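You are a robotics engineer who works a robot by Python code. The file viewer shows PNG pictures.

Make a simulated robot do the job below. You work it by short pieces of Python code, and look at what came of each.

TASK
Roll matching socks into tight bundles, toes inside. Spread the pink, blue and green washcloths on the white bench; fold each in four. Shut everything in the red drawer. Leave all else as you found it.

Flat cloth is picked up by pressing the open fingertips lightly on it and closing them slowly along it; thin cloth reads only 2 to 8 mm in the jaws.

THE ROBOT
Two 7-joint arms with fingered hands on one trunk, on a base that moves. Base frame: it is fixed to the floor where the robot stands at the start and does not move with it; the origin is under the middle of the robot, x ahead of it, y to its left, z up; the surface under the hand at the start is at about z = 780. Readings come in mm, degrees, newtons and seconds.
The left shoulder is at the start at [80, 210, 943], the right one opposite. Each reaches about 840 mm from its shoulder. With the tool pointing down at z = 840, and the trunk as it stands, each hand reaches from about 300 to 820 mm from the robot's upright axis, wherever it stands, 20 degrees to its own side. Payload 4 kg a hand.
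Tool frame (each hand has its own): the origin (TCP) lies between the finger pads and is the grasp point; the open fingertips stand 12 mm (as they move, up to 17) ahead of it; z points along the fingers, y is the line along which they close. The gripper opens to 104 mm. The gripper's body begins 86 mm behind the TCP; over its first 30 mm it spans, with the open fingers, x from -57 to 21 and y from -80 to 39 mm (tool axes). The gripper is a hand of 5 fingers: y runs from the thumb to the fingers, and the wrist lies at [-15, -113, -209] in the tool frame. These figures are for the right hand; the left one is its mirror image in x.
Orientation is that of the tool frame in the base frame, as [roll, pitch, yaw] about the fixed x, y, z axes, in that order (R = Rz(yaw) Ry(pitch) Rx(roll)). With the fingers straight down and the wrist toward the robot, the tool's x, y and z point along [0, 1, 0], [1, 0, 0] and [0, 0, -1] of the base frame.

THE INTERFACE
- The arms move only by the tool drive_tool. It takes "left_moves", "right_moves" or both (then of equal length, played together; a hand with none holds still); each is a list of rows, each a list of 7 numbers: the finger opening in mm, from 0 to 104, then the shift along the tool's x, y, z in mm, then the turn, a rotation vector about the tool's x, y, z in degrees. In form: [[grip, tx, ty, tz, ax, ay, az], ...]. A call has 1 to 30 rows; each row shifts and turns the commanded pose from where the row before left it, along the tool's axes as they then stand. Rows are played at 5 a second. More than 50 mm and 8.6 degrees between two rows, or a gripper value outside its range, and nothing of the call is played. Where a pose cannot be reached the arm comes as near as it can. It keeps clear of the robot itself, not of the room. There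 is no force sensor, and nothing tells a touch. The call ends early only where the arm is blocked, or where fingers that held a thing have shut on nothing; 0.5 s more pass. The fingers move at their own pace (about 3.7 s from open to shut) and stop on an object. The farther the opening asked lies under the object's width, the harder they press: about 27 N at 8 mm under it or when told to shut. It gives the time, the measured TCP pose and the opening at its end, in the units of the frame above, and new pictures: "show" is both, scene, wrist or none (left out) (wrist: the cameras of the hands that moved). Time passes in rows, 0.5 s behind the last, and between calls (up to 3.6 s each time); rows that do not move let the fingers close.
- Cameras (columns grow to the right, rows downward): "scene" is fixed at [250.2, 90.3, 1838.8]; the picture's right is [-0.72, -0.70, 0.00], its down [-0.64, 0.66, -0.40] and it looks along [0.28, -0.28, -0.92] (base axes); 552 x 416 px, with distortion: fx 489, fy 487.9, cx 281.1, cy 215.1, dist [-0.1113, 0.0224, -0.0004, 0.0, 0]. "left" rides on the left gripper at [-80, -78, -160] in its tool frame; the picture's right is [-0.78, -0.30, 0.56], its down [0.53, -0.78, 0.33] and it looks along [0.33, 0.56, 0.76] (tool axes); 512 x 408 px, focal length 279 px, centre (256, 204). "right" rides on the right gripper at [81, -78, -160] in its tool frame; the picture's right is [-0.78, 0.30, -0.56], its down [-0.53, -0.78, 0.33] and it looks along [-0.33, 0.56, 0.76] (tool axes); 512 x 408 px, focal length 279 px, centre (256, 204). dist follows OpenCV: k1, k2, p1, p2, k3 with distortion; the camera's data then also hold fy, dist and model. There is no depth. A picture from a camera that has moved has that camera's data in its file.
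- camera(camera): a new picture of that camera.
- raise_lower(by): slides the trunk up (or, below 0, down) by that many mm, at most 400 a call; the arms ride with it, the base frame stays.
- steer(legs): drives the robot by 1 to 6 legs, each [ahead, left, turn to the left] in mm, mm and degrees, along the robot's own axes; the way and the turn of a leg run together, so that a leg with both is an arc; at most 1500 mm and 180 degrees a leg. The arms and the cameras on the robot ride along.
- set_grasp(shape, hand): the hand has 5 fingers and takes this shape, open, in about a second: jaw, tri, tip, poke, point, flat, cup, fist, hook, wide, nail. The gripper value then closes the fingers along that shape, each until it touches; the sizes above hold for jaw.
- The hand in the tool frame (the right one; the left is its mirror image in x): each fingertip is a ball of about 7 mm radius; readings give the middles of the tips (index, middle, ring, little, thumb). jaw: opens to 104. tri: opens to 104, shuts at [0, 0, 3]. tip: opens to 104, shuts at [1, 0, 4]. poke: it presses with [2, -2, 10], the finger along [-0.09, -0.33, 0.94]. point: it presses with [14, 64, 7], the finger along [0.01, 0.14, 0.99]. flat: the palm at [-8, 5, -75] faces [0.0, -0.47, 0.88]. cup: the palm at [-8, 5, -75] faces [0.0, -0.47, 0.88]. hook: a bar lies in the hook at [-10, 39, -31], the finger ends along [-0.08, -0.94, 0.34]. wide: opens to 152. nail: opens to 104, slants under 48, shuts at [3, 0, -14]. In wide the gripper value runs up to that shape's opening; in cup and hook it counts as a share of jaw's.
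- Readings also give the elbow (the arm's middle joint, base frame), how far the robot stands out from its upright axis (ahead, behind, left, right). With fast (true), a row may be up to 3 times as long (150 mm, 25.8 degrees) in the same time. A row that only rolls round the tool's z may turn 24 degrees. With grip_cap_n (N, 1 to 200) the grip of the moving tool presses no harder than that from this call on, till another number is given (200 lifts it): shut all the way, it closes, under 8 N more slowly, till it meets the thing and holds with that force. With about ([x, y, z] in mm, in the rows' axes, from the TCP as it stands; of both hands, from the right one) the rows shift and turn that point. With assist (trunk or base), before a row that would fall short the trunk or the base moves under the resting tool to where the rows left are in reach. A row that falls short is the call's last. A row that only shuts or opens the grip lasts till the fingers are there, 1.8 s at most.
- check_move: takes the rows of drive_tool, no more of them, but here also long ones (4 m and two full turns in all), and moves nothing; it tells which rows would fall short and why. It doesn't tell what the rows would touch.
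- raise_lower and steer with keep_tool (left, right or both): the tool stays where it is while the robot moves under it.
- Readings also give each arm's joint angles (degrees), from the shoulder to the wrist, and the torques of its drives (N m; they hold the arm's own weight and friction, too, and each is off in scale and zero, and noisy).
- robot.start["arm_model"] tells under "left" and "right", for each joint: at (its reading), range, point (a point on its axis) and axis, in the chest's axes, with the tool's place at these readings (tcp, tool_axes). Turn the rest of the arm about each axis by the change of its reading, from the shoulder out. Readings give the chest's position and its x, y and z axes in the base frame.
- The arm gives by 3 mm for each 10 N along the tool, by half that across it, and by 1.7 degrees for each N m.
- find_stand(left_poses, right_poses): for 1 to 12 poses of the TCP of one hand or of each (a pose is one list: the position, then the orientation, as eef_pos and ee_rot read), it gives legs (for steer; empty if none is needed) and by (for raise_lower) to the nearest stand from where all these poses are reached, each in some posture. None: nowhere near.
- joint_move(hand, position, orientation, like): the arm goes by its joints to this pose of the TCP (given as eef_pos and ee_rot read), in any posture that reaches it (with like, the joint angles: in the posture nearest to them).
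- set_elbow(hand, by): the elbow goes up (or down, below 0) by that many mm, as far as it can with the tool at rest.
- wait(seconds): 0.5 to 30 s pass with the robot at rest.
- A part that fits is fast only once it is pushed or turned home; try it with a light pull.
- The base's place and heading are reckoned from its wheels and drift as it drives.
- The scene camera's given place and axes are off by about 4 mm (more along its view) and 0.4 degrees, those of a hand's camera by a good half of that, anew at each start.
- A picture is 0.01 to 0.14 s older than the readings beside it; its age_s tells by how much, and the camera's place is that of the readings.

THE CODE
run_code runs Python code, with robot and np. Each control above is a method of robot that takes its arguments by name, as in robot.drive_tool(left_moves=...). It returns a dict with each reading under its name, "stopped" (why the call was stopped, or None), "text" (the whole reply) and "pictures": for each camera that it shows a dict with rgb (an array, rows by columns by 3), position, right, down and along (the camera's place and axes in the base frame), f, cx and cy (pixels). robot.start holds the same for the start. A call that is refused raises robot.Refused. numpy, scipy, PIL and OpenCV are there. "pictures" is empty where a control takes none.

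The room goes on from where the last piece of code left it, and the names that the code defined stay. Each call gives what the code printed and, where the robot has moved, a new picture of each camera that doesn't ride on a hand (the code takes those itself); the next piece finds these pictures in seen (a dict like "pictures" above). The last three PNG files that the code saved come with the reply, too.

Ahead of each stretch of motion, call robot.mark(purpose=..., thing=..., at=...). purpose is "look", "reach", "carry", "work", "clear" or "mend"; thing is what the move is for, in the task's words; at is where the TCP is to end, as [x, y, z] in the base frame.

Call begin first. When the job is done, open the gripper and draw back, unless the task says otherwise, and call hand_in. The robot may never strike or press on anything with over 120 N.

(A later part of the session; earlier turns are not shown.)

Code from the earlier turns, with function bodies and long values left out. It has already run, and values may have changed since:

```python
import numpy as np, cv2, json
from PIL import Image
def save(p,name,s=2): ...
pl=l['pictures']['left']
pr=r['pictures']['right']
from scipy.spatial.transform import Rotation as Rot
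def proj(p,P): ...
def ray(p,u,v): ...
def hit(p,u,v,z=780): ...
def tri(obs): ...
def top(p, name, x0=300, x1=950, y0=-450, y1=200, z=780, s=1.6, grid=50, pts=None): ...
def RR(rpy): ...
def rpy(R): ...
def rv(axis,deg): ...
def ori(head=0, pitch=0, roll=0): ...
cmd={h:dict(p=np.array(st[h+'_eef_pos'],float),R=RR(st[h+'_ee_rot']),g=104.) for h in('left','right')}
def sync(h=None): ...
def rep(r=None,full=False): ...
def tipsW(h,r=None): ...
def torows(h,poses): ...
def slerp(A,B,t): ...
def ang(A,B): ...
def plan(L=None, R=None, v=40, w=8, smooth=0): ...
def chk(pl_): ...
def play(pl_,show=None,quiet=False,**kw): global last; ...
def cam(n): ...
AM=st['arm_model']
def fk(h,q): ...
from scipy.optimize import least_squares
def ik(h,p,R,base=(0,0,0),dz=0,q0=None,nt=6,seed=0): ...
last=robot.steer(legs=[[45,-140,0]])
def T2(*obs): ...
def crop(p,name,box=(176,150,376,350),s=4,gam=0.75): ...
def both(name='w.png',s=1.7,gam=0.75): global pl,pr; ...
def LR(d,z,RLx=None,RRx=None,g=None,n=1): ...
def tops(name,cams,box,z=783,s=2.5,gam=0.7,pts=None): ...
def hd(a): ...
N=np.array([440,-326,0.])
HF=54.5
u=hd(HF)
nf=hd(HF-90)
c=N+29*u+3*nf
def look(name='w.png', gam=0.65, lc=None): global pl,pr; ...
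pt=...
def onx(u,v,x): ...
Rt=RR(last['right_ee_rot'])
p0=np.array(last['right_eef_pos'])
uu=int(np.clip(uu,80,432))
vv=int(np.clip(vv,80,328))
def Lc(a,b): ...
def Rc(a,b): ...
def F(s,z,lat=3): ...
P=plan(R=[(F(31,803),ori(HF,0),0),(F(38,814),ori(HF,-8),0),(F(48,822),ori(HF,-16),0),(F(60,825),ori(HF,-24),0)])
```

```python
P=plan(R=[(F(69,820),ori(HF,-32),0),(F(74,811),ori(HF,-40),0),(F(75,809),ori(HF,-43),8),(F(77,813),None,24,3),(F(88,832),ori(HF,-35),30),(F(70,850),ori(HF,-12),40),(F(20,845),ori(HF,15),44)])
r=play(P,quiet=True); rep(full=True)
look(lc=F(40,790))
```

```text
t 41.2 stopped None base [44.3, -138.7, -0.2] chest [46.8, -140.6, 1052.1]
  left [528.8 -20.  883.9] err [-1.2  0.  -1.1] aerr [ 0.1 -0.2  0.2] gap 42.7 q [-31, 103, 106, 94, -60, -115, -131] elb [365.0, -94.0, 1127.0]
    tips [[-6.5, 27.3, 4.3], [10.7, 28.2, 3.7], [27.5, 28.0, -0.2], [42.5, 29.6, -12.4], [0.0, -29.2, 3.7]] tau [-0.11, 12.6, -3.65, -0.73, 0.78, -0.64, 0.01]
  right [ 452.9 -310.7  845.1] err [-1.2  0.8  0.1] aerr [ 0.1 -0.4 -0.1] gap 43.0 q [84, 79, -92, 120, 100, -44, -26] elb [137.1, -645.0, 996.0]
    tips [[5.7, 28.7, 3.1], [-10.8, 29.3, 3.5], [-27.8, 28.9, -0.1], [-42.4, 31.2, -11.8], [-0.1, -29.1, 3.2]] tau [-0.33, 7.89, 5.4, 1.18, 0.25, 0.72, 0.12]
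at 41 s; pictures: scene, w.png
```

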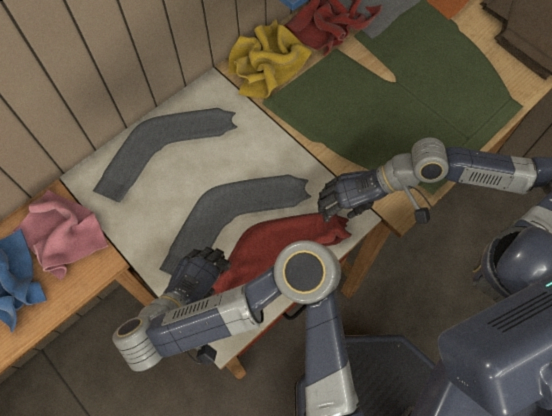

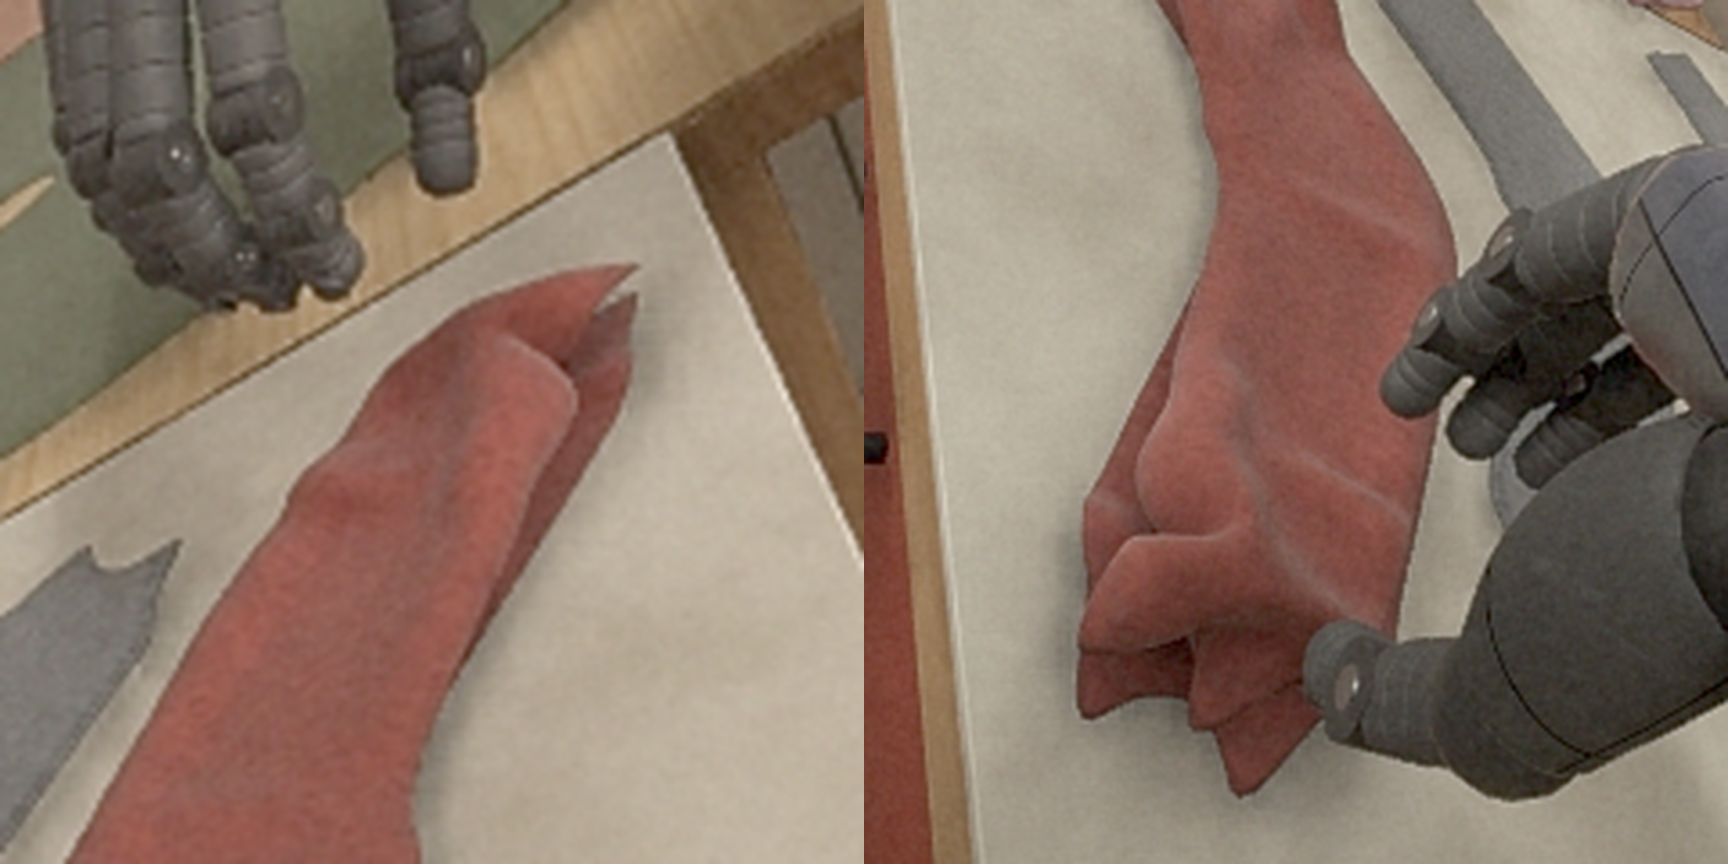

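```python
def look(name='w.png',gam=0.65,lc=None,rb=(100,110,340,350)):
    global pl,pr,_lo,_rb
    pl=cam('left'); pr=cam('right'); _rb=rb
    a=crop(pr,None,rb,864/(rb[2]-rb[0]),gam)
    uu,vv=proj(pl,lc if lc is not None else np.array(last['right_eef_pos']))
    uu=int(np.clip(uu,80,432)); vv=int(np.clip(vv,80,328)); _lo=(uu-80,vv-80)
    b=crop(pl,None,(uu-80,vv-80,uu+80,vv+80),5.4,gam)
    im=Image.new('RGB',(a.width+b.width,a.height)); im.paste(b,(0,0)); im.paste(a,(b.width,0)); im.save(name)
def Lc(a,b): return (_lo[0]+a/5.4-.5,_lo[1]+b/5.4-.5)
def Rc(a,b):
    s=864/(_rb[2]-_rb[0]); return (_rb[0]+(a-864)/s-.5,_rb[1]+b/s-.5)
def sl(X): return np.array([(X-N)@u,(X-N)@nf,X[2]])
def TT(a,b):
    X,e=tri([(pl,*Lc(*a)),(pr,*Rc(*b))]); return X,sl(X),e
look(lc=F(40,790))
print('lower near tip',TT((637,292),(1087,717)))
print('upper near tip',TT((638,265),(1083,648)))
print('lower shoulder',TT((629,385),(1085,500)))
for n,b in [('notch',(1165,697)),('far tip low',(1243,795)),('far tip up',(1198,728))]:
    print(n,[sl(hit(pr,*Rc(*b),z)) for z in (783,790,797)])
```

```text
lower near tip (array([ 412.7, -320.4,  785. ]), array([-11.3, -25.5, 785. ]), [[-0.2, 0.0], [-0.4, 0.0]])
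upper near tip (array([ 409.7, -310.2,  796.5]), array([ -4.8, -33.8, 796.5]), [[0.3, -0.1], [0.6, -0.0]])
lower shoulder (array([ 421.6, -276.3,  787.5]), array([ 29.7, -43.8, 787.5]), [[0.6, -0.1], [1.0, -0.0]])
notch [array([  0.1, -10.9, 783. ]), array([ -3.4, -13.4, 790. ]), array([ -6.9, -15.8, 797. ])]
far tip low [array([-11.4,  12.2, 783. ]), array([-14.5,   8.9, 790. ]), array([-17.5,   5.6, 797. ])]
far tip up [array([ -2.8,  -1.9, 783. ]), array([ -6.2,  -4.6, 790. ]), array([ -9.5,  -7.4, 797. ])]
at 41 s; pictures: w.png
```

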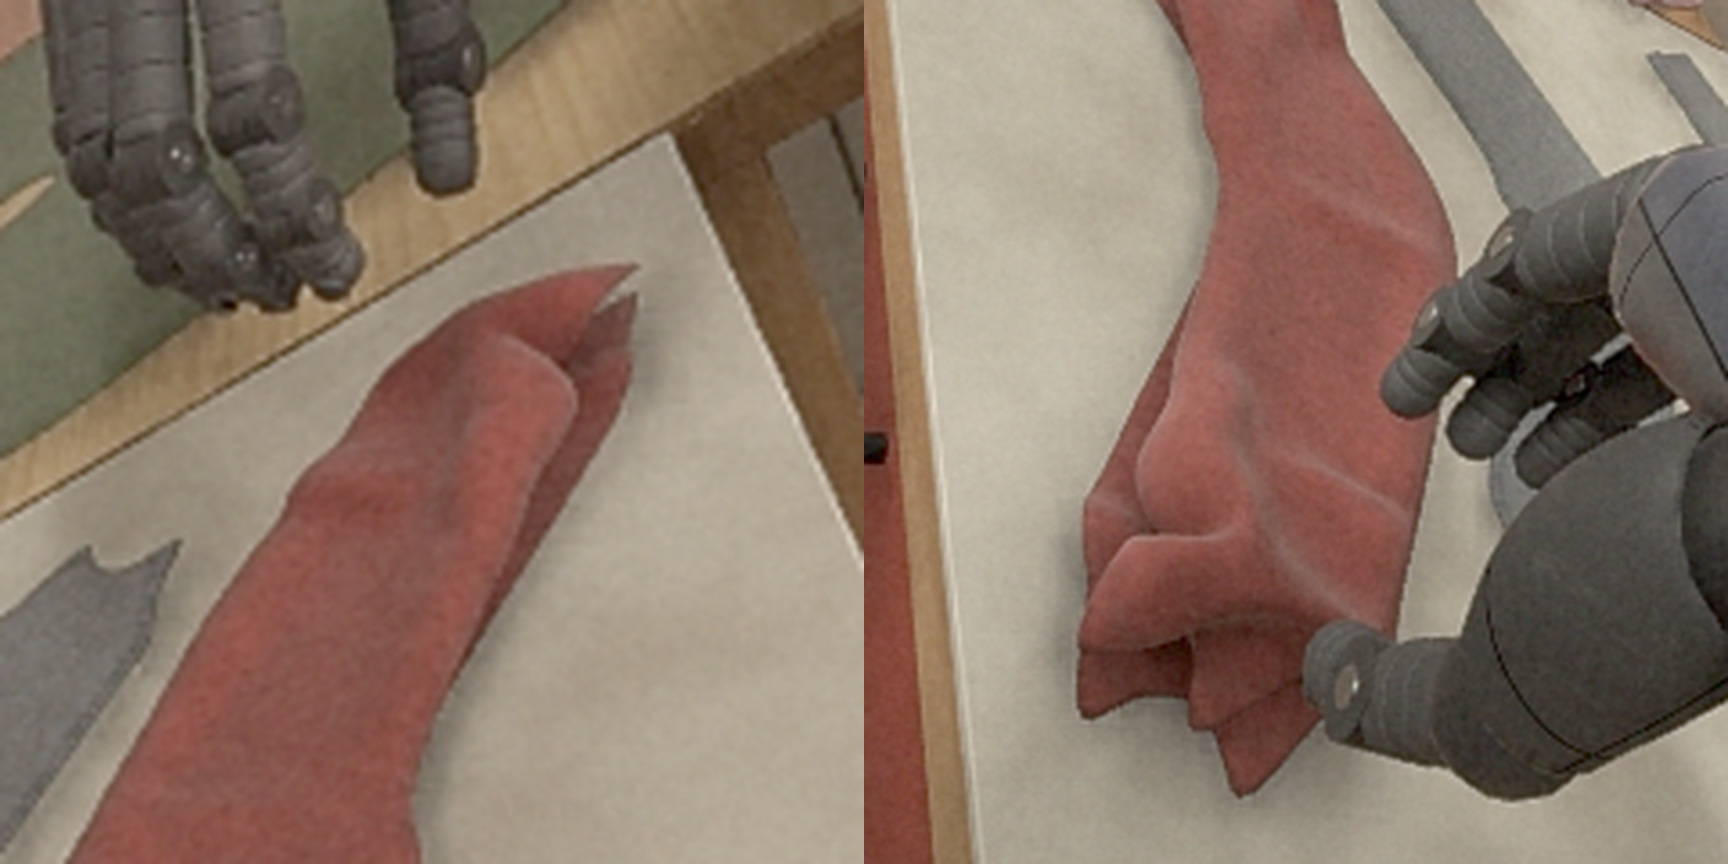

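```python
FR=dict(N=N.copy(),H=HF)
def tf(T,Fi,lat=0,n=1,g=None,fr=None):
    fr=fr or FR
    T=np.array(T,float); Fi=np.array(Fi,float); d=Fi-T; D=np.linalg.norm(d)
    pit=np.degrees(np.arctan2(d[1],d[0])+1.4/D); R=ori(fr['H'],pit); m=(T+Fi)/2
    p=fr['N']+m[0]*hd(fr['H'])+lat*hd(fr['H']-90)+[0,0,m[1]]-3.3*R[:,2]
    return (p,R,float(np.clip(D-15,0,104)) if g is None else g,n)
def sl(X,fr=None):
    fr=fr or FR; d=np.asarray(X)-fr['N']
    return np.stack([d@hd(fr['H']),d@hd(fr['H']-90),np.asarray(X)[...,2]],-1)
def tp(h='right'):
    print('  tips s,lat,z (idx,mid,ring,lit,th):',np.round(sl(tipsW(h)),1).tolist(),'gap',last[h+'_finger_gap'],'err',np.round(np.array(last[h+'_eef_pos'])-cmd[h]['p'],1),'q',np.round(last[h+'_joint angles']).astype(int).tolist(),'elb',last[h+'_elbow'],'t',last['time'])
robot.mark(purpose='work',thing='red socks, first turn of the roll',at=F(20,797).tolist())
P=plan(R=[tf((-16,802),(36,808),-7,2),tf((-15,787),(36,791.5),-7,2),tf((-7,787.3),(36,791.5),-7,2),tf((-2,790),(36,791.5),-7,2),tf((2,795),(36,791.5),-7,1),tf((6,800),(36,791.5),-7,1)])
r=play(P,quiet=True); tp()
look()
```

```text
tips s,lat,z (idx,mid,ring,lit,th): [[35.3, -13.3, 791.8], [36.7, 3.3, 791.4], [36.3, 20.3, 796.1], [41.5, 34.3, 806.6], [6.9, -7.6, 799.5]] gap 15.0 err [-0.   0.9  0.1] q [59, 93, -97, 114, 89, -59, 0] elb [263.0, -616.0, 1069.0] t 43.8
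at 44 s; pictures: scene, w.png
```

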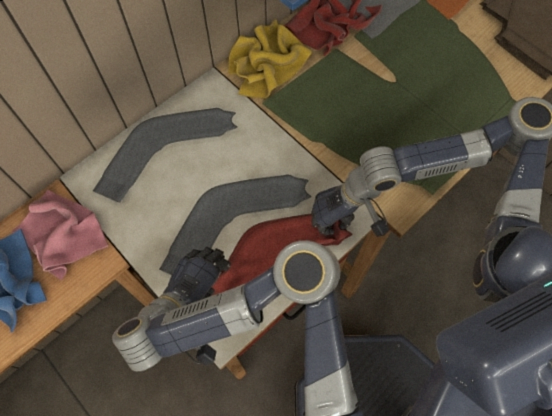

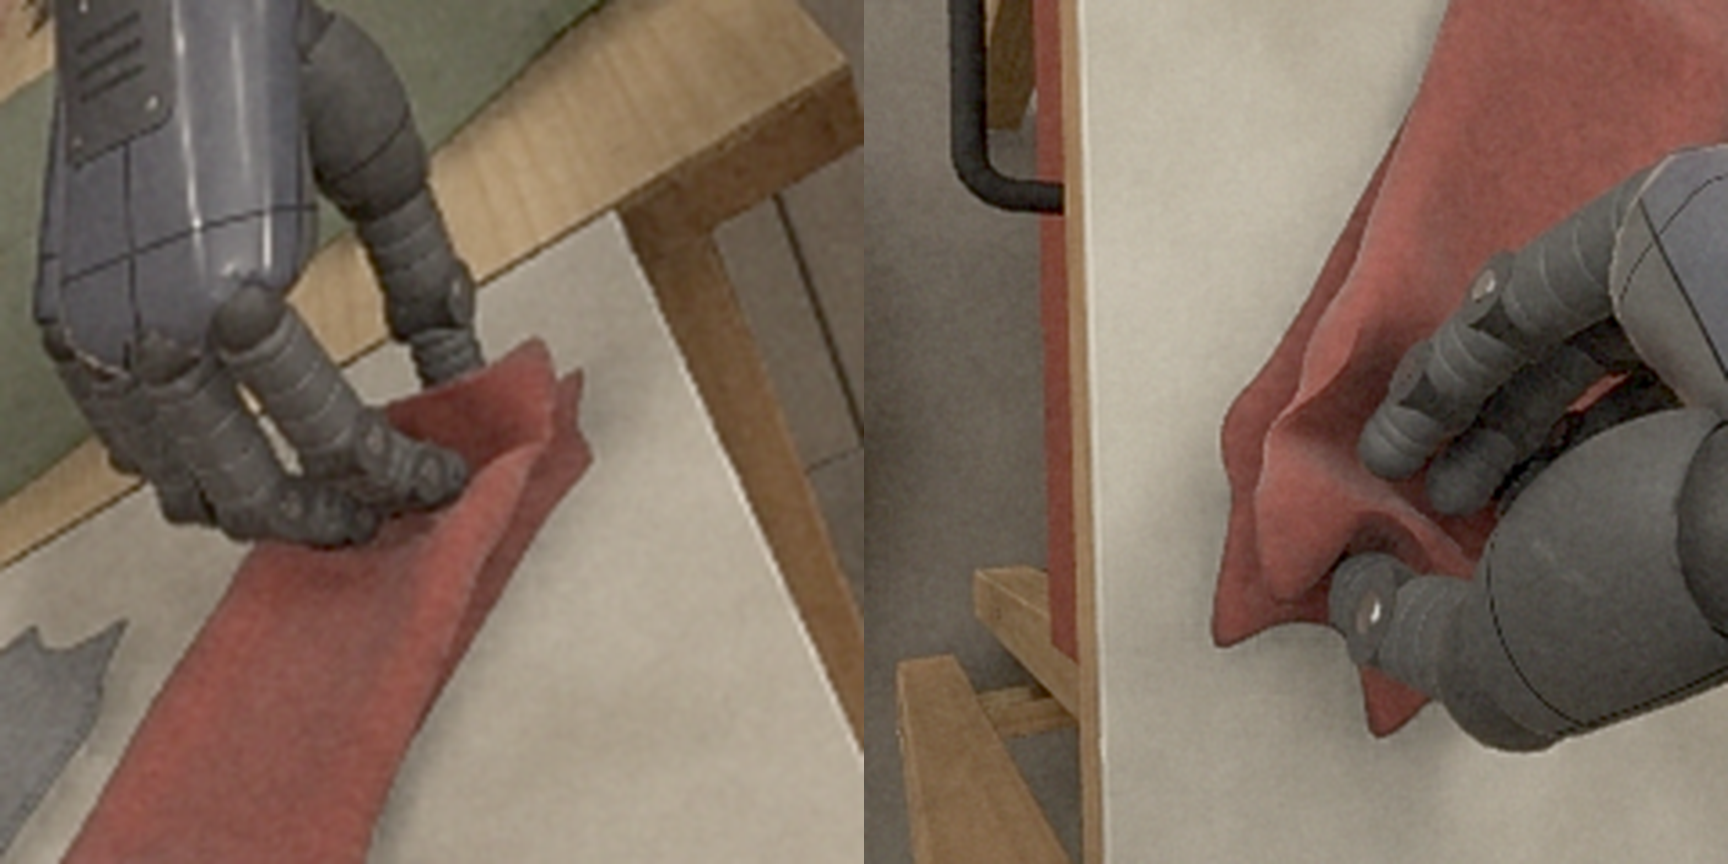

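```python
P=plan(R=[tf((7,794),(40,800),-6,2),tf((7,791),(68,801),-5,5),tf((7,787),(70,789.5),-5,2)])
r=play(P,quiet=True); tp()
p=cmd['right']['p'].copy()
P=plan(R=[(p+[0,0,-0.5],ori(HF,7),0,12),(None,None,0,1)])
r=play(P,quiet=True); tp()
look()
```

```text
tips s,lat,z (idx,mid,ring,lit,th): [[70.0, -11.7, 792.9], [69.5, 4.5, 793.1], [71.1, 22.2, 796.8], [72.4, 36.2, 808.5], [7.8, -6.0, 789.9]] gap 48.0 err [0.2 1.5 3.7] q [70, 83, -99, 117, 86, -45, -10] elb [209.0, -636.0, 1018.0] t 46.6
  tips s,lat,z (idx,mid,ring,lit,th): [[51.7, -10.7, 789.9], [52.1, 5.3, 791.6], [47.9, 22.0, 794.7], [48.1, 37.3, 806.1], [35.8, -6.2, 792.6]] gap 9.7 err [-0.1  0.5  1.7] q [74, 80, -100, 117, 86, -42, -14] elb [189.0, -639.0, 1003.0] t 49.7
at 50 s; pictures: scene, w.png
```

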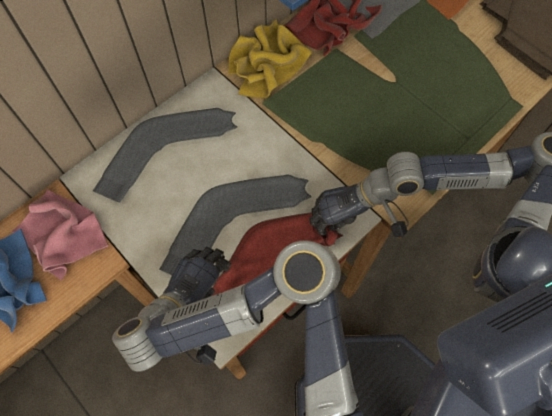

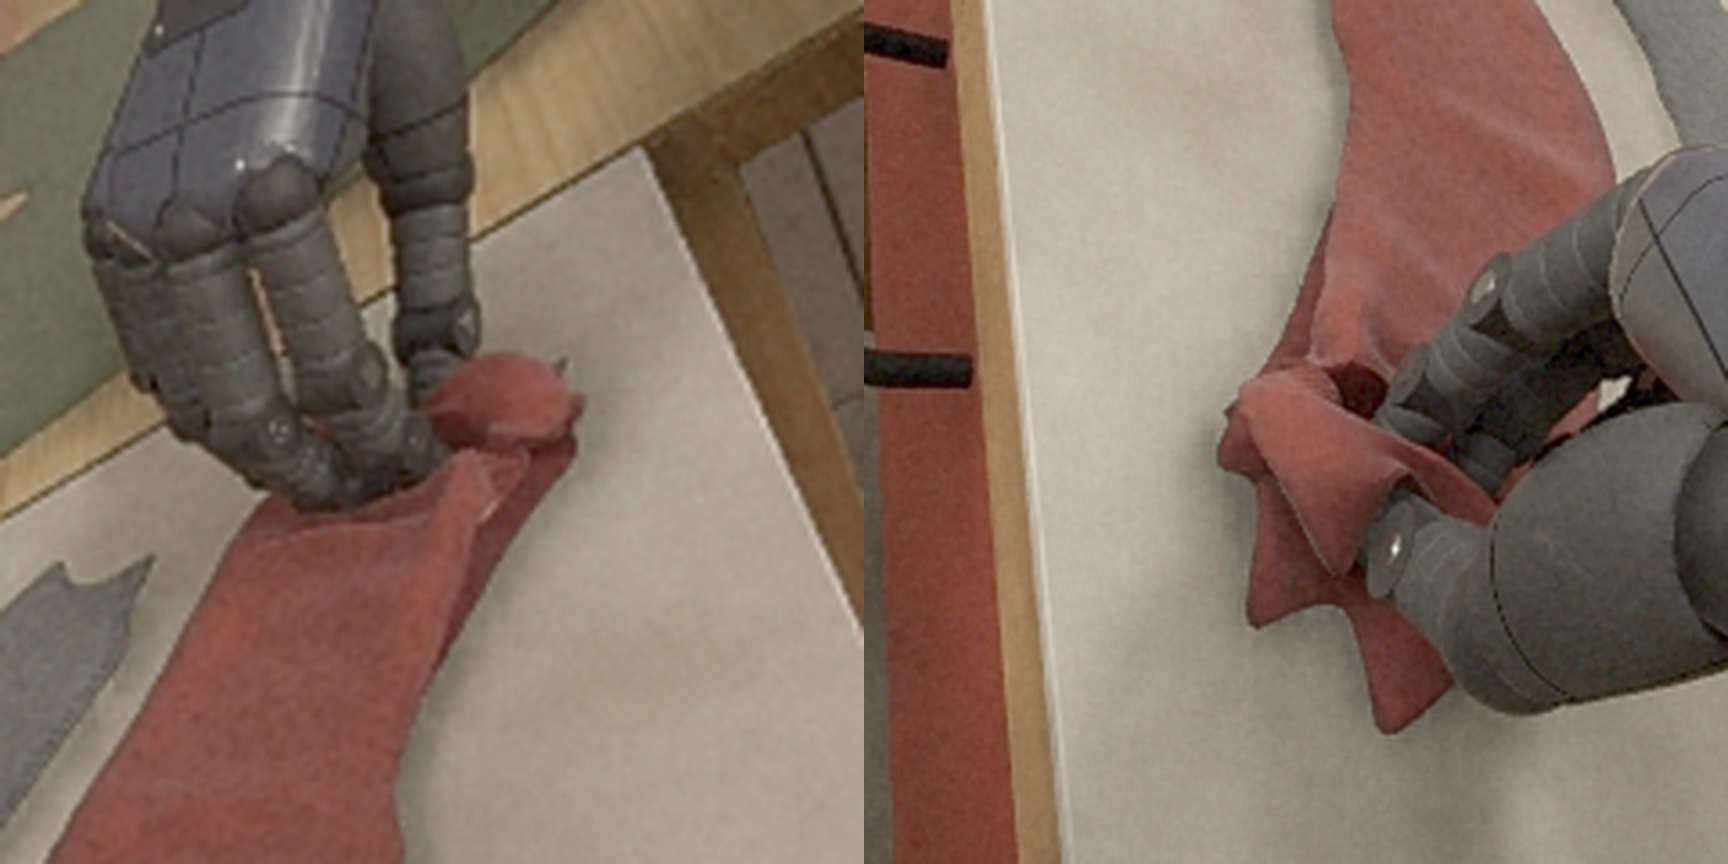

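```python
print('notch',sl(hit(pr,*Rc(1335,605),783)),'tips',sl(hit(pr,*Rc(1252,625),783)),sl(hit(pr,*Rc(1390,732),783)))
P=plan(R=[(F(42,803,-5),ori(HF,2),0),(F(48,813,-5),ori(HF,-6),0),(F(57,820,-5),ori(HF,-14),0),(F(68,823,-5),ori(HF,-22),0)])
r=play(P,quiet=True); tp()
look()
```

```text
notch [ 22.  -10.5 783. ] tips [ 11.2 -24.5 783. ] [  5.6   7.4 783. ]
  tips s,lat,z (idx,mid,ring,lit,th): [[77.9, -6.9, 815.3], [76.0, 6.4, 816.6], [73.3, 20.7, 822.0], [79.9, 38.1, 832.7], [64.1, -3.9, 824.7]] gap 5.8 err [-0.9 -0.1  0.8] q [42, 99, -95, 102, 96, -69, 5] elb [332.0, -562.0, 1098.0] t 52.0
at 52 s; pictures: scene, w.png
```

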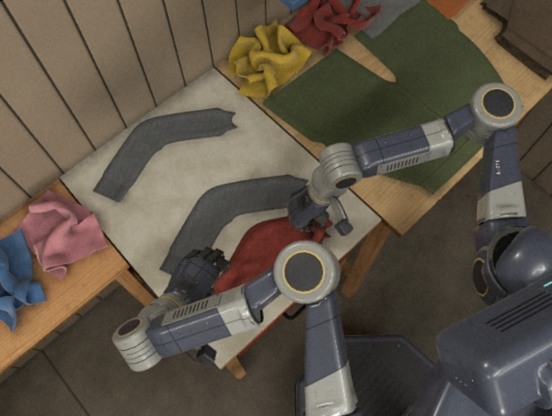

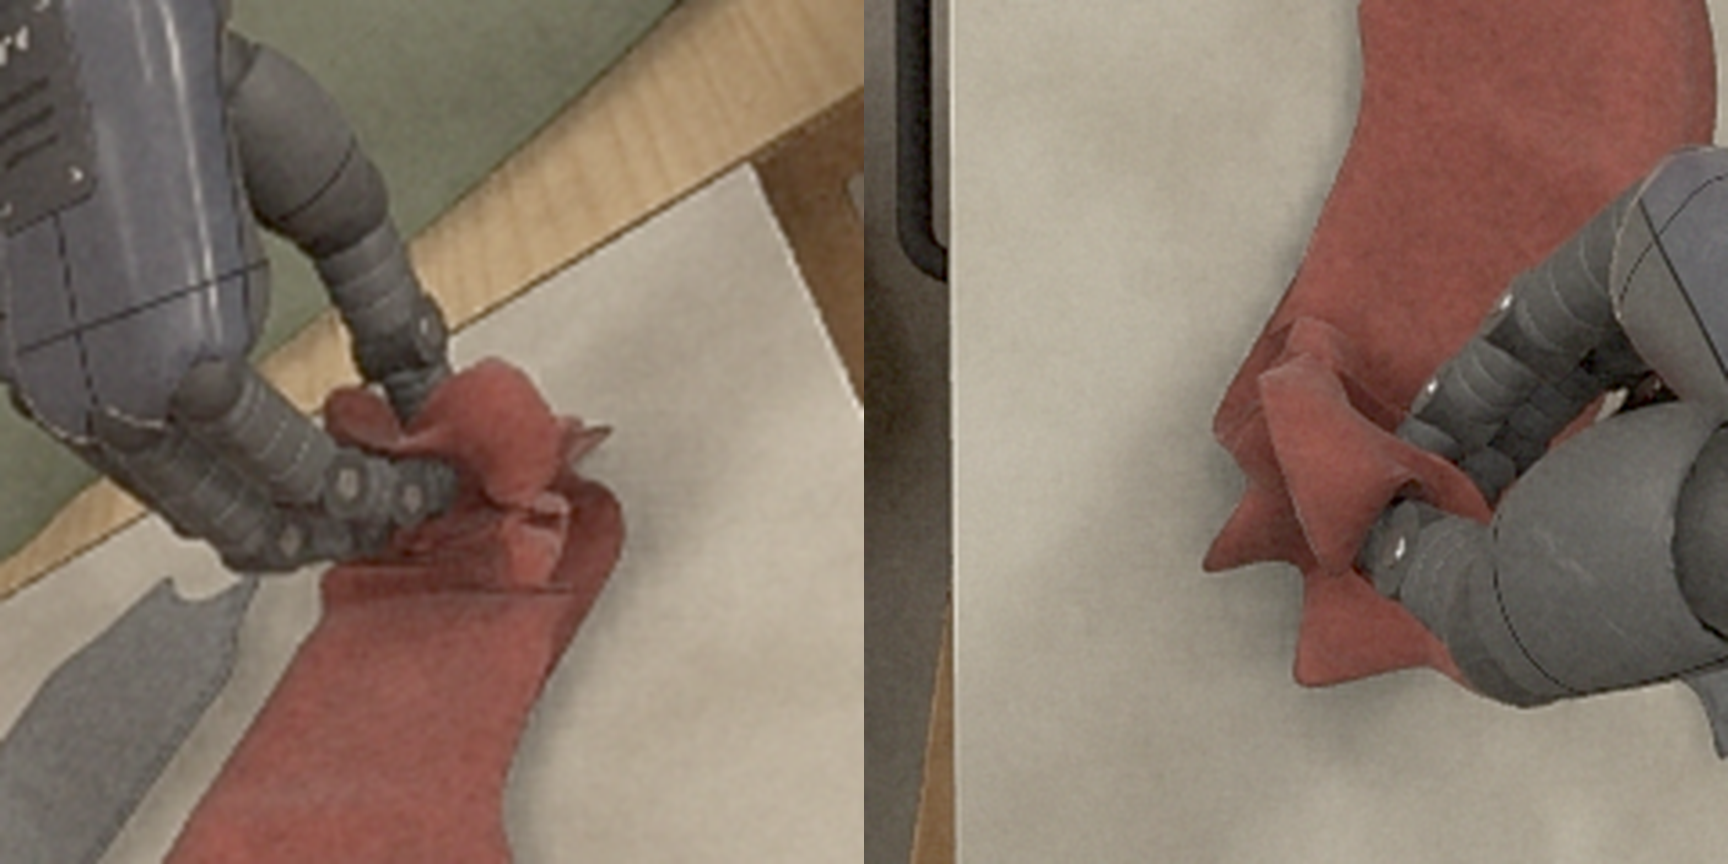

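```python
robot.mark(purpose='work',thing='red socks, toes drawn over the bench edge',at=[410,-287,797])
P=plan(R=[([462,-283,812],ori(53,-10),0),([436,-288,804],ori(49,-3),0),([410,-287,797],ori(46,2),0)],v=15)
r=play(P,quiet=True); tp()
both(); sc=cam('scene'); tops('a.png',[pl,pr,sc],(330,640,-400,80),s=1.3)
```

```text
tips s,lat,z (idx,mid,ring,lit,th): [[27.2, -46.7, 793.7], [23.6, -33.9, 793.6], [16.3, -20.4, 797.9], [15.3, -3.0, 810.2], [10.8, -47.8, 796.1]] gap 5.4 err [-0.4  0.1  0.1] q [75, 85, -102, 130, 70, -45, 14] elb [185.0, -643.0, 1032.0] t 53.8
at 54 s; pictures: scene, w.png, a.png
```

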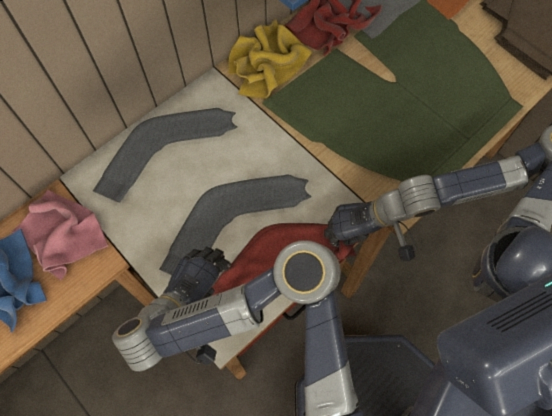

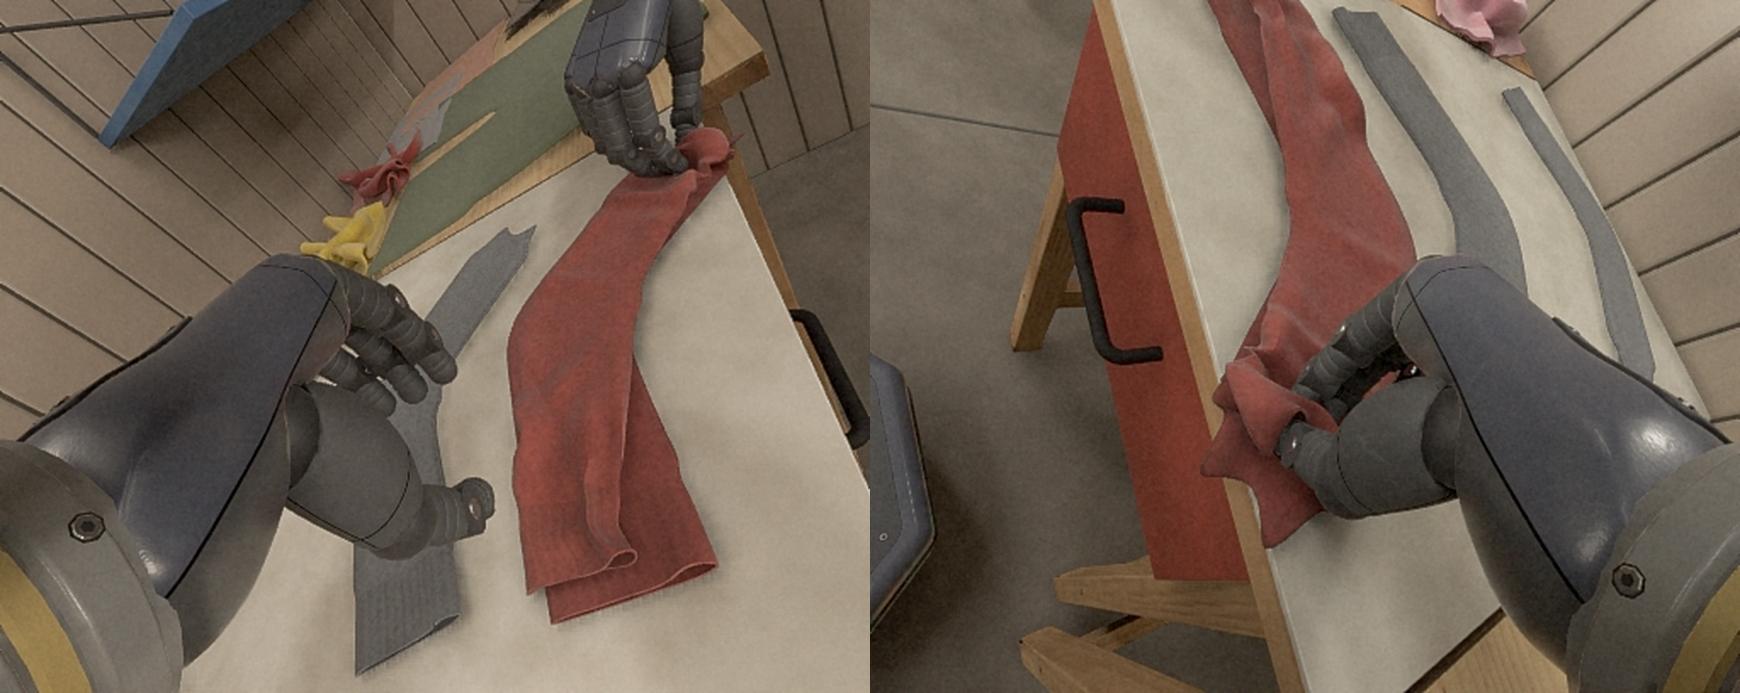

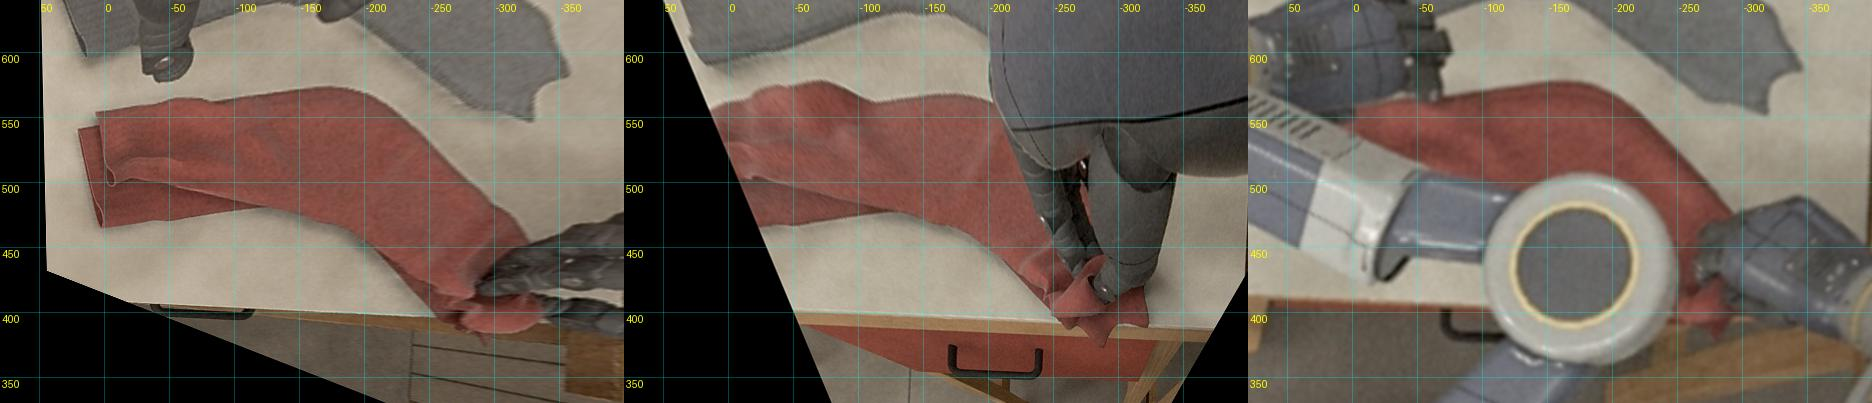

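```python
FR=dict(N=np.array([410,-287,0.])-59*hd(45),H=45.)
robot.mark(purpose='work',thing='red socks, toes',at=[385,-312,785])
P=plan(R=[tf((52,792),(71,792),0,1,g=8),tf((25,790),(71,792),0,5),tf((-5,790),(71,792),0,6),tf((-22,786),(71,792),0,3),tf((-24,772),(71,792),0,2)])
r=play(P,quiet=True); tp()
look()
```

```text
tips s,lat,z (idx,mid,ring,lit,th): [[70.0, -6.4, 792.7], [70.9, 10.5, 792.7], [70.5, 27.3, 796.5], [66.8, 42.7, 810.6], [-24.3, -0.7, 771.5]] gap 82.6 err [-0.6  0.5  0.4] q [96, 82, -115, 134, 70, -28, -6] elb [74.0, -644.0, 1019.0] t 57.7
at 58 s; pictures: scene, w.png
```

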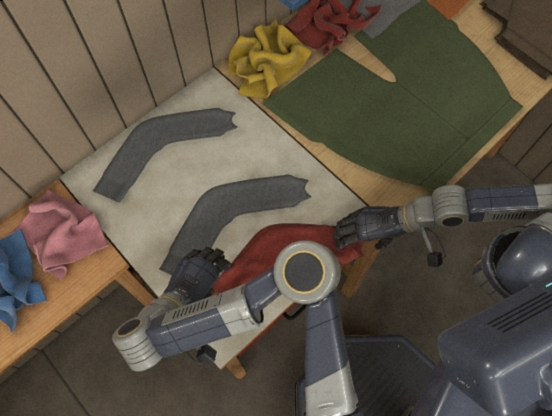

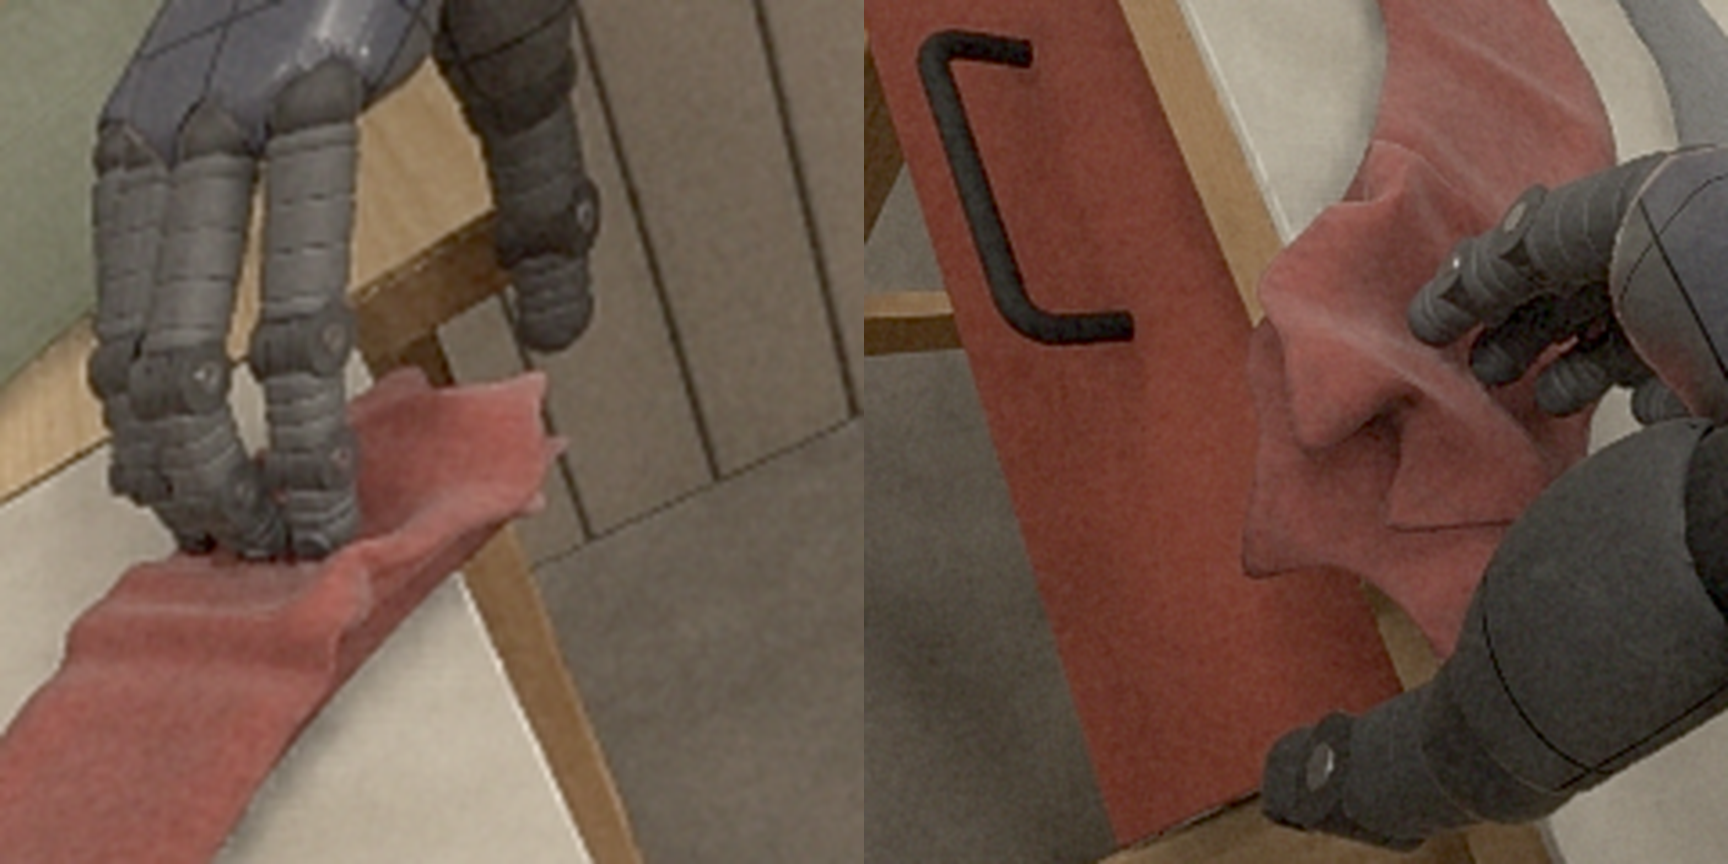

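```python
print('lower near tip',TT((568,441),(1248,574)))
print('upper near tip',TT((545,373),(1302,448)))
for n,b in [('notch',(1355,572)),('far',(1445,660))]:
    print(n,[sl(hit(pr,*Rc(*b),z)) for z in (778,785,792,800)])
print('edge',[ (hit(pr,*Rc(*b),780)) for b in [(1165,0),(1285,245)]], hit(pl,*Lc(463,575),780),hit(pl,*Lc(588,860),780))
pr_dr=pr
```

```text
lower near tip (array([ 362.4, -307.1,  763.8]), array([ 11.1, -19.5, 763.8]), [[0.6, 0.0], [1.0, -0.0]])
upper near tip (array([ 364.1, -293.6,  790.5]), array([ 21.9, -27.7, 790.5]), [[0.5, 0.0], [1.0, -0.0]])
notch [array([ 13. ,  -5.6, 778. ]), array([  8.1,  -9.3, 785. ]), array([  3.2, -12.9, 792. ]), array([ -2.3, -17.1, 800. ])]
far [array([  5.7,  17.5, 778. ]), array([  1.2,  12.8, 785. ]), array([ -3.3,   8. , 792. ]), array([ -8.5,   2.6, 800. ])]
edge [array([ 391.2, -175.9,  780. ]), array([ 392. , -244.8,  780. ])] [ 395.5 -251.9  780. ] [ 401.1 -152.5  780. ]
at 58 s; pictures: none, as the robot has not moved
```

```python
P=plan(R=[tf((-12,754),(71,792),0,2),tf((23,754),(71,792),0,5),tf((24,776),(68,798),0,3),tf((25,786),(53,800),0,4),tf((27,790),(52,792.5),0,2)])
chk(P)
r=play(P,quiet=True); tp()
look()
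```

```text
right hand would fall short: row 16, 17 (row 16: the arm would meet the robot's body; short by 1.0 mm and 5.0 degrees; another posture of the arm reaches the last pose; with assist the robot looks for a place from which the rows are in reach)
right fingertips at the last pose, as now bent (base frame): [[425.0, -263.0, 798.0], [437.0, -275.0, 798.0], [449.0, -287.0, 802.0], [458.0, -299.0, 817.0], [361.0, -335.0, 784.0]]
!! time: 61.5
left_eef_pos: [528.3, -20.4, 884.2]
left_ee_rot: [158.0, -0.3, 15.1]
left_finger_gap: 42.7
left_shape: jaw
left_fingertips: [[-6.5, 27.3, 4.3], [10.7, 28.2, 3.7], [27.5, 28.0, -0.2], [42.5, 29.6, -12.4], [0.0, -29.2, 3.7]]
left_joint angles: [-30.7, 103.3, 106.3, 94.2, -59.9, -115.1, -131.2]
left_joint torques: [-0.46, 13.09, -3.56, -0.89, 0.78, -0.68, 0.02]
left_elbow: [365.0, -95.0, 1127.0]
right_eef_pos: [394.5, -303.0, 796.4]
right_ee_rot: [162.6, 0.0, 135.2]
right_finger_gap: 14.2
right_shape: jaw
right_fingertips: [[6.0, 10.0, 3.9], [-10.9, 13.0, 2.8], [-26.9, 11.0, 1.5], [-42
t 61.5 stopped None base [44.3, -138.7, -0.2] chest [46.4, -140.8, 1052.8]
  left [528.3 -20.4 884.2] err [-1.7 -0.4 -0.8] aerr [ 0.1 -0.3  0.1] gap 42.7 q [-31, 103, 106, 94, -60, -115, -131] elb [365.0, -95.0, 1127.0]
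  right [ 394.5 -303.   796.4] err [-1.4 -1.9  1.9] aerr [ 6.  -6.   0.2] gap 14.2 q [83, 103, -127, 133, 165, 5, -88] elb [144.0, -639.0, 1133.0]
  tips s,lat,z (idx,mid,ring,lit,th): [[47.4, -5.7, 795.7], [50.0, 11.2, 797.6], [47.8, 27.2, 798.3], [44.9, 42.9, 812.0], [28.4, -0.7, 793.1]] gap 14.2 err [0. 0. 0.] q [83, 103, -127, 133, 165, 5, -88] elb [144.0, -639.0, 1133.0] t 61.5
at 62 s; pictures: scene, w.png
```

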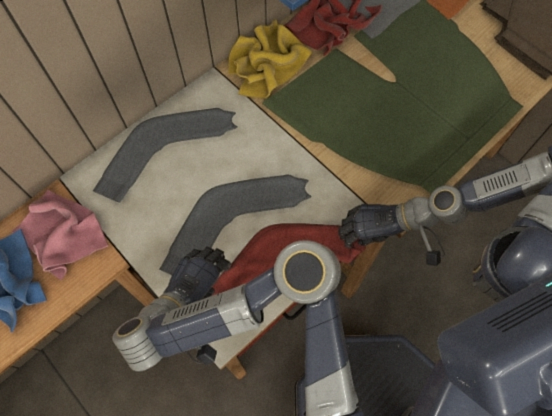

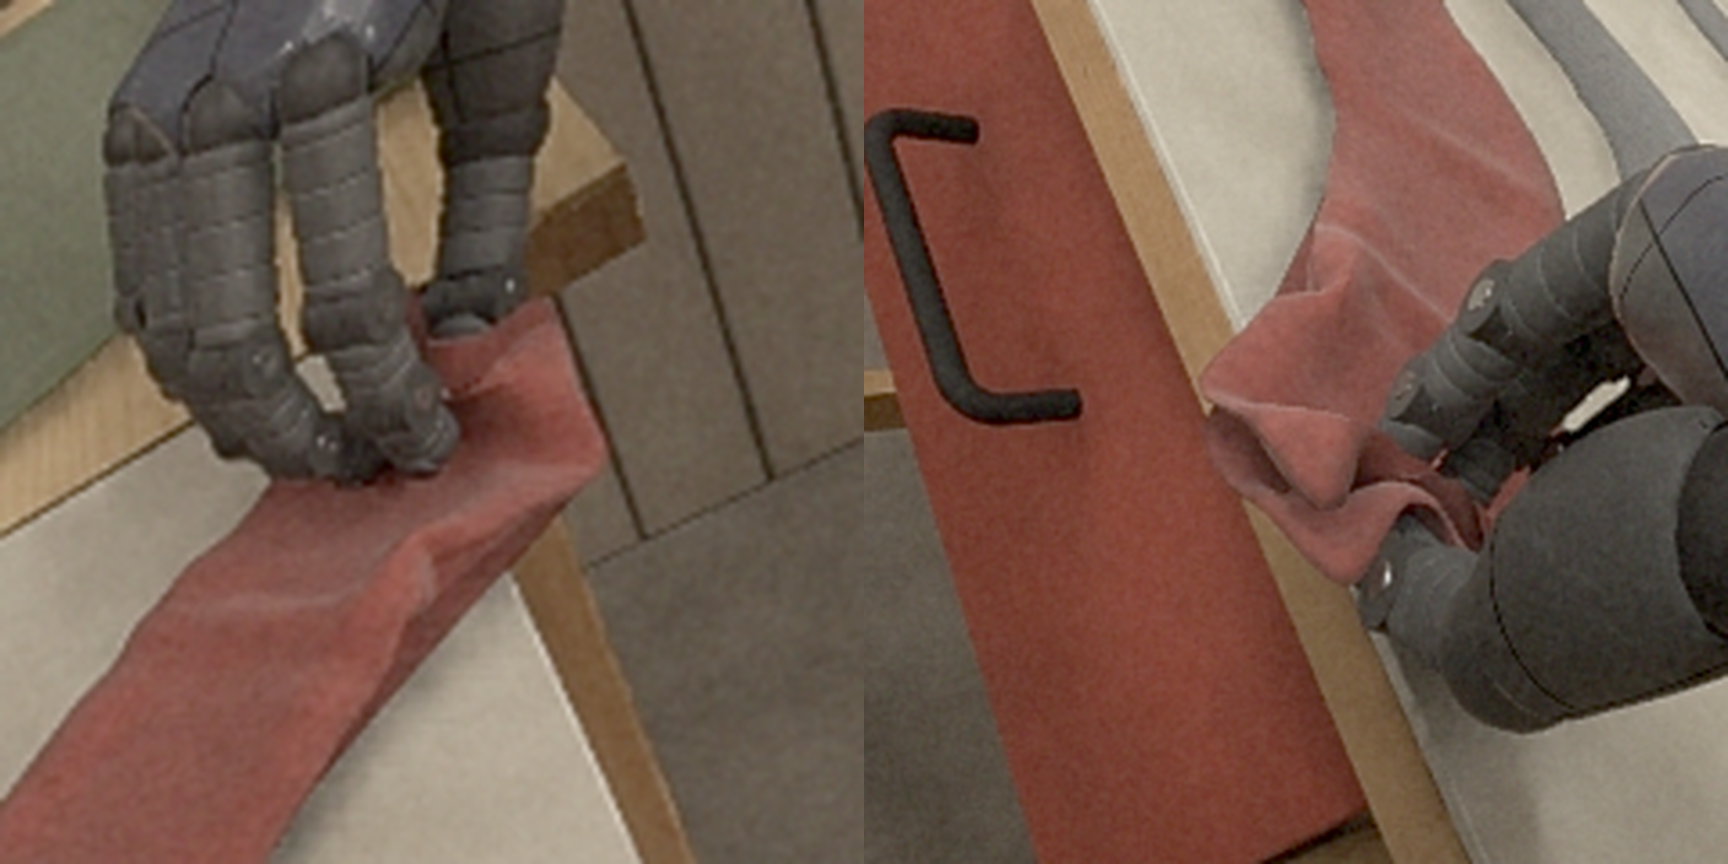

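```python
def swivel(h,p,R,base,dz):
    # all postures over the elbow circle: returns list of (elbow z,q)
    m=AM[h]; lo,hi=np.array(m['range']).T
    C=np.array([base[0]+2,base[1]-1.6,943.2+dz]); Bm=rv([0,0,1],base[2])
    pc=Bm.T@(np.asarray(p,float)-C); Rc=Bm.T@R; out=[]
    sg=-1 if h=='left' else 1
    q=np.array([50*sg,70,-60*sg,90,70*sg,-70,0.])
    for ez in (-60,-120,-180,0):
        def f(x):
            a,S,pts=fk(h,x); return np.r_[a-pc,np.degrees(Rot.from_matrix(S@Rc.T).as_rotvec())*3,(pts[3][2]-ez)*0.05]
        s=least_squares(f,q,bounds=(lo,hi),max_nfev=50)
        out.append((int(np.linalg.norm(s.fun[:6])),int(fk(h,s.x)[2][3][2]+C[2]),np.round(s.x).astype(int).tolist()))
    return out
for b in [(-40,-60,0),(-60,-140,0),(0,-60,0)]:
    print(b)
    for p,H,pit in [((400,-295,795),45,20),((440,-255,805),45,-55),((470,-225,805),45,40),((515,-150,805),97,40),((505,-10,820),97,-55),((507,-50,810),97,40)]:
        print('  ',H,pit,swivel('right',p,ori(H,pit),b,110)[:2])
```

```text
(-40, -60, 0)
   45 20 [(0, 993, [91, 77, -105, 110, 110, -32, -46]), (0, 933, [93, 66, -97, 110, 98, -43, -41])]
   45 -55 [(0, 993, [21, 79, -80, 62, 74, -112, -6]), (0, 973, [20, 75, -74, 62, 67, -115, -7])]
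   45 40 [(0, 964, [78, 71, -111, 102, 164, -15, -101]), (0, 933, [80, 65, -106, 102, 139, -18, -81])]
   97 40 [(0, 976, [32, 74, -98, 40, 164, -83, -106]), (0, 933, [31, 67, -77, 40, 143, -87, -99])]
   97 -55 [(0, 997, [-38, 83, 0, 10, -16, -102, -61]), (0, 993, [-38, 82, 0, 11, -16, -103, -61])]
   97 40 [(0, 974, [25, 74, -97, 48, 164, -69, -102]), (0, 933, [24, 67, -80, 48, 145, -73, -95])]
(-60, -140, 0)
   45 20 [(0, 993, [76, 77, -106, 114, 81, -24, -10]), (0, 933, [79, 66, -99, 114, 77, -36, -15])]
   45 -55 [(0, 993, [6, 79, -75, 48, 71, -111, -5]), (0, 971, [5, 76, -66, 48, 61, -115, -7])]
   45 40 [(0, 993, [61, 77, -115, 102, 91, 8, -20]), (0, 933, [65, 65, -107, 102, 93, -4, -32])]
   97 40 [(0, 972, [20, 74, -94, 35, 164, -78, -104]), (0, 933, [19, 67, -73, 35, 142, -81, -98])]
   97 -55 [(36, 1022, [-43, 88, 0, 2, -14, -90, -56]), (36, 1022, [-43, 88, 0, 2, -15, -90, -56])]
   97 40 [(0, 970, [10, 74, -93, 36, 164, -67, -101]), (0, 933, [9, 67, -73, 36, 142, -70, -94])]
(0, -60, 0)
   45 20 [(0, 993, [99, 77, -107, 117, 110, -32, -48]), (0, 933, [102, 66, -101, 117, 98, -44, -43])]
   45 -55 [(0, 993, [27, 79, -83, 74, 78, -112, 1]), (0, 975, [26, 75, -78, 74, 73, -115, 1])]
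   45 40 [(0, 966, [86, 71, -115, 109, 164, -14, -104]), (0, 933, [89, 65, -111, 109, 137, -17, -81])]
   97 40 [(0, 980, [40, 75, -101, 55, 164, -76, -105]), (0, 933, [41, 66, -85, 55, 146, -80, -97])]
   97 -55 [(0, 993, [-26, 80, -63, 33, 49, -109, -44]), (0, 938, [-41, 71, 0, 33, -16, -114, -62])]
   97 40 [(0, 976, [32, 74, -100, 62, 164, -62, -101]), (0, 933, [33, 66, -87, 62, 147, -66, -93])]
at 62 s; pictures: none, as the robot has not moved
```

```python
robot.mark(purpose='work',thing='red socks, room for the arm',at=last['right_eef_pos'])
last=robot.set_elbow(hand='right',by=-130); rep()
last=robot.steer(legs=[[-38,68,0]],keep_tool='both'); rep(); tp()
look()
```

```text
t 62.2 stopped None base [44.3, -138.7, -0.2] chest [46.9, -140.4, 1052.8]
  left [529.  -20.  883.8] err [ 0.7  0.4 -0.4] aerr [-0.   0.1  0.1] gap 42.7 q [-31, 103, 106, 94, -60, -115, -131] elb [365.0, -94.0, 1127.0]
  right [ 395.  -302.7  796.1] err [ 0.5  0.3 -0.3] aerr [0. 0. 0.] gap 11.5 q [83, 103, -127, 133, 165, 5, -88] elb [144.0, -639.0, 1133.0]
t 64.6 stopped None base [6.8, -72.0, 0.1] chest [8.4, -73.7, 1052.2]
  left [528.8 -21.4 883.7] err [ 0.5 -1.  -0.5] aerr [ 0.   0.2 -0.1] gap 42.7 q [-37, 104, 109, 87, -56, -104, -121] elb [305.0, -53.0, 1132.0]
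  right [ 394.7 -303.8  796.2] err [ 0.2 -0.8 -0.2] aerr [0. 0. 0.] gap 11.8 q [90, 102, -121, 120, 159, -14, -84] elb [71.0, -573.0, 1125.0]
  tips s,lat,z (idx,mid,ring,lit,th): [[49.6, -4.9, 796.2], [50.0, 11.8, 796.3], [49.1, 27.6, 798.7], [45.9, 43.5, 811.8], [23.7, 1.4, 788.8]] gap 11.8 err [ 0.2 -0.8 -0.2] q [90, 102, -121, 120, 159, -14, -84] elb [71.0, -573.0, 1125.0] t 64.6
at 65 s; pictures: scene, w.png
```

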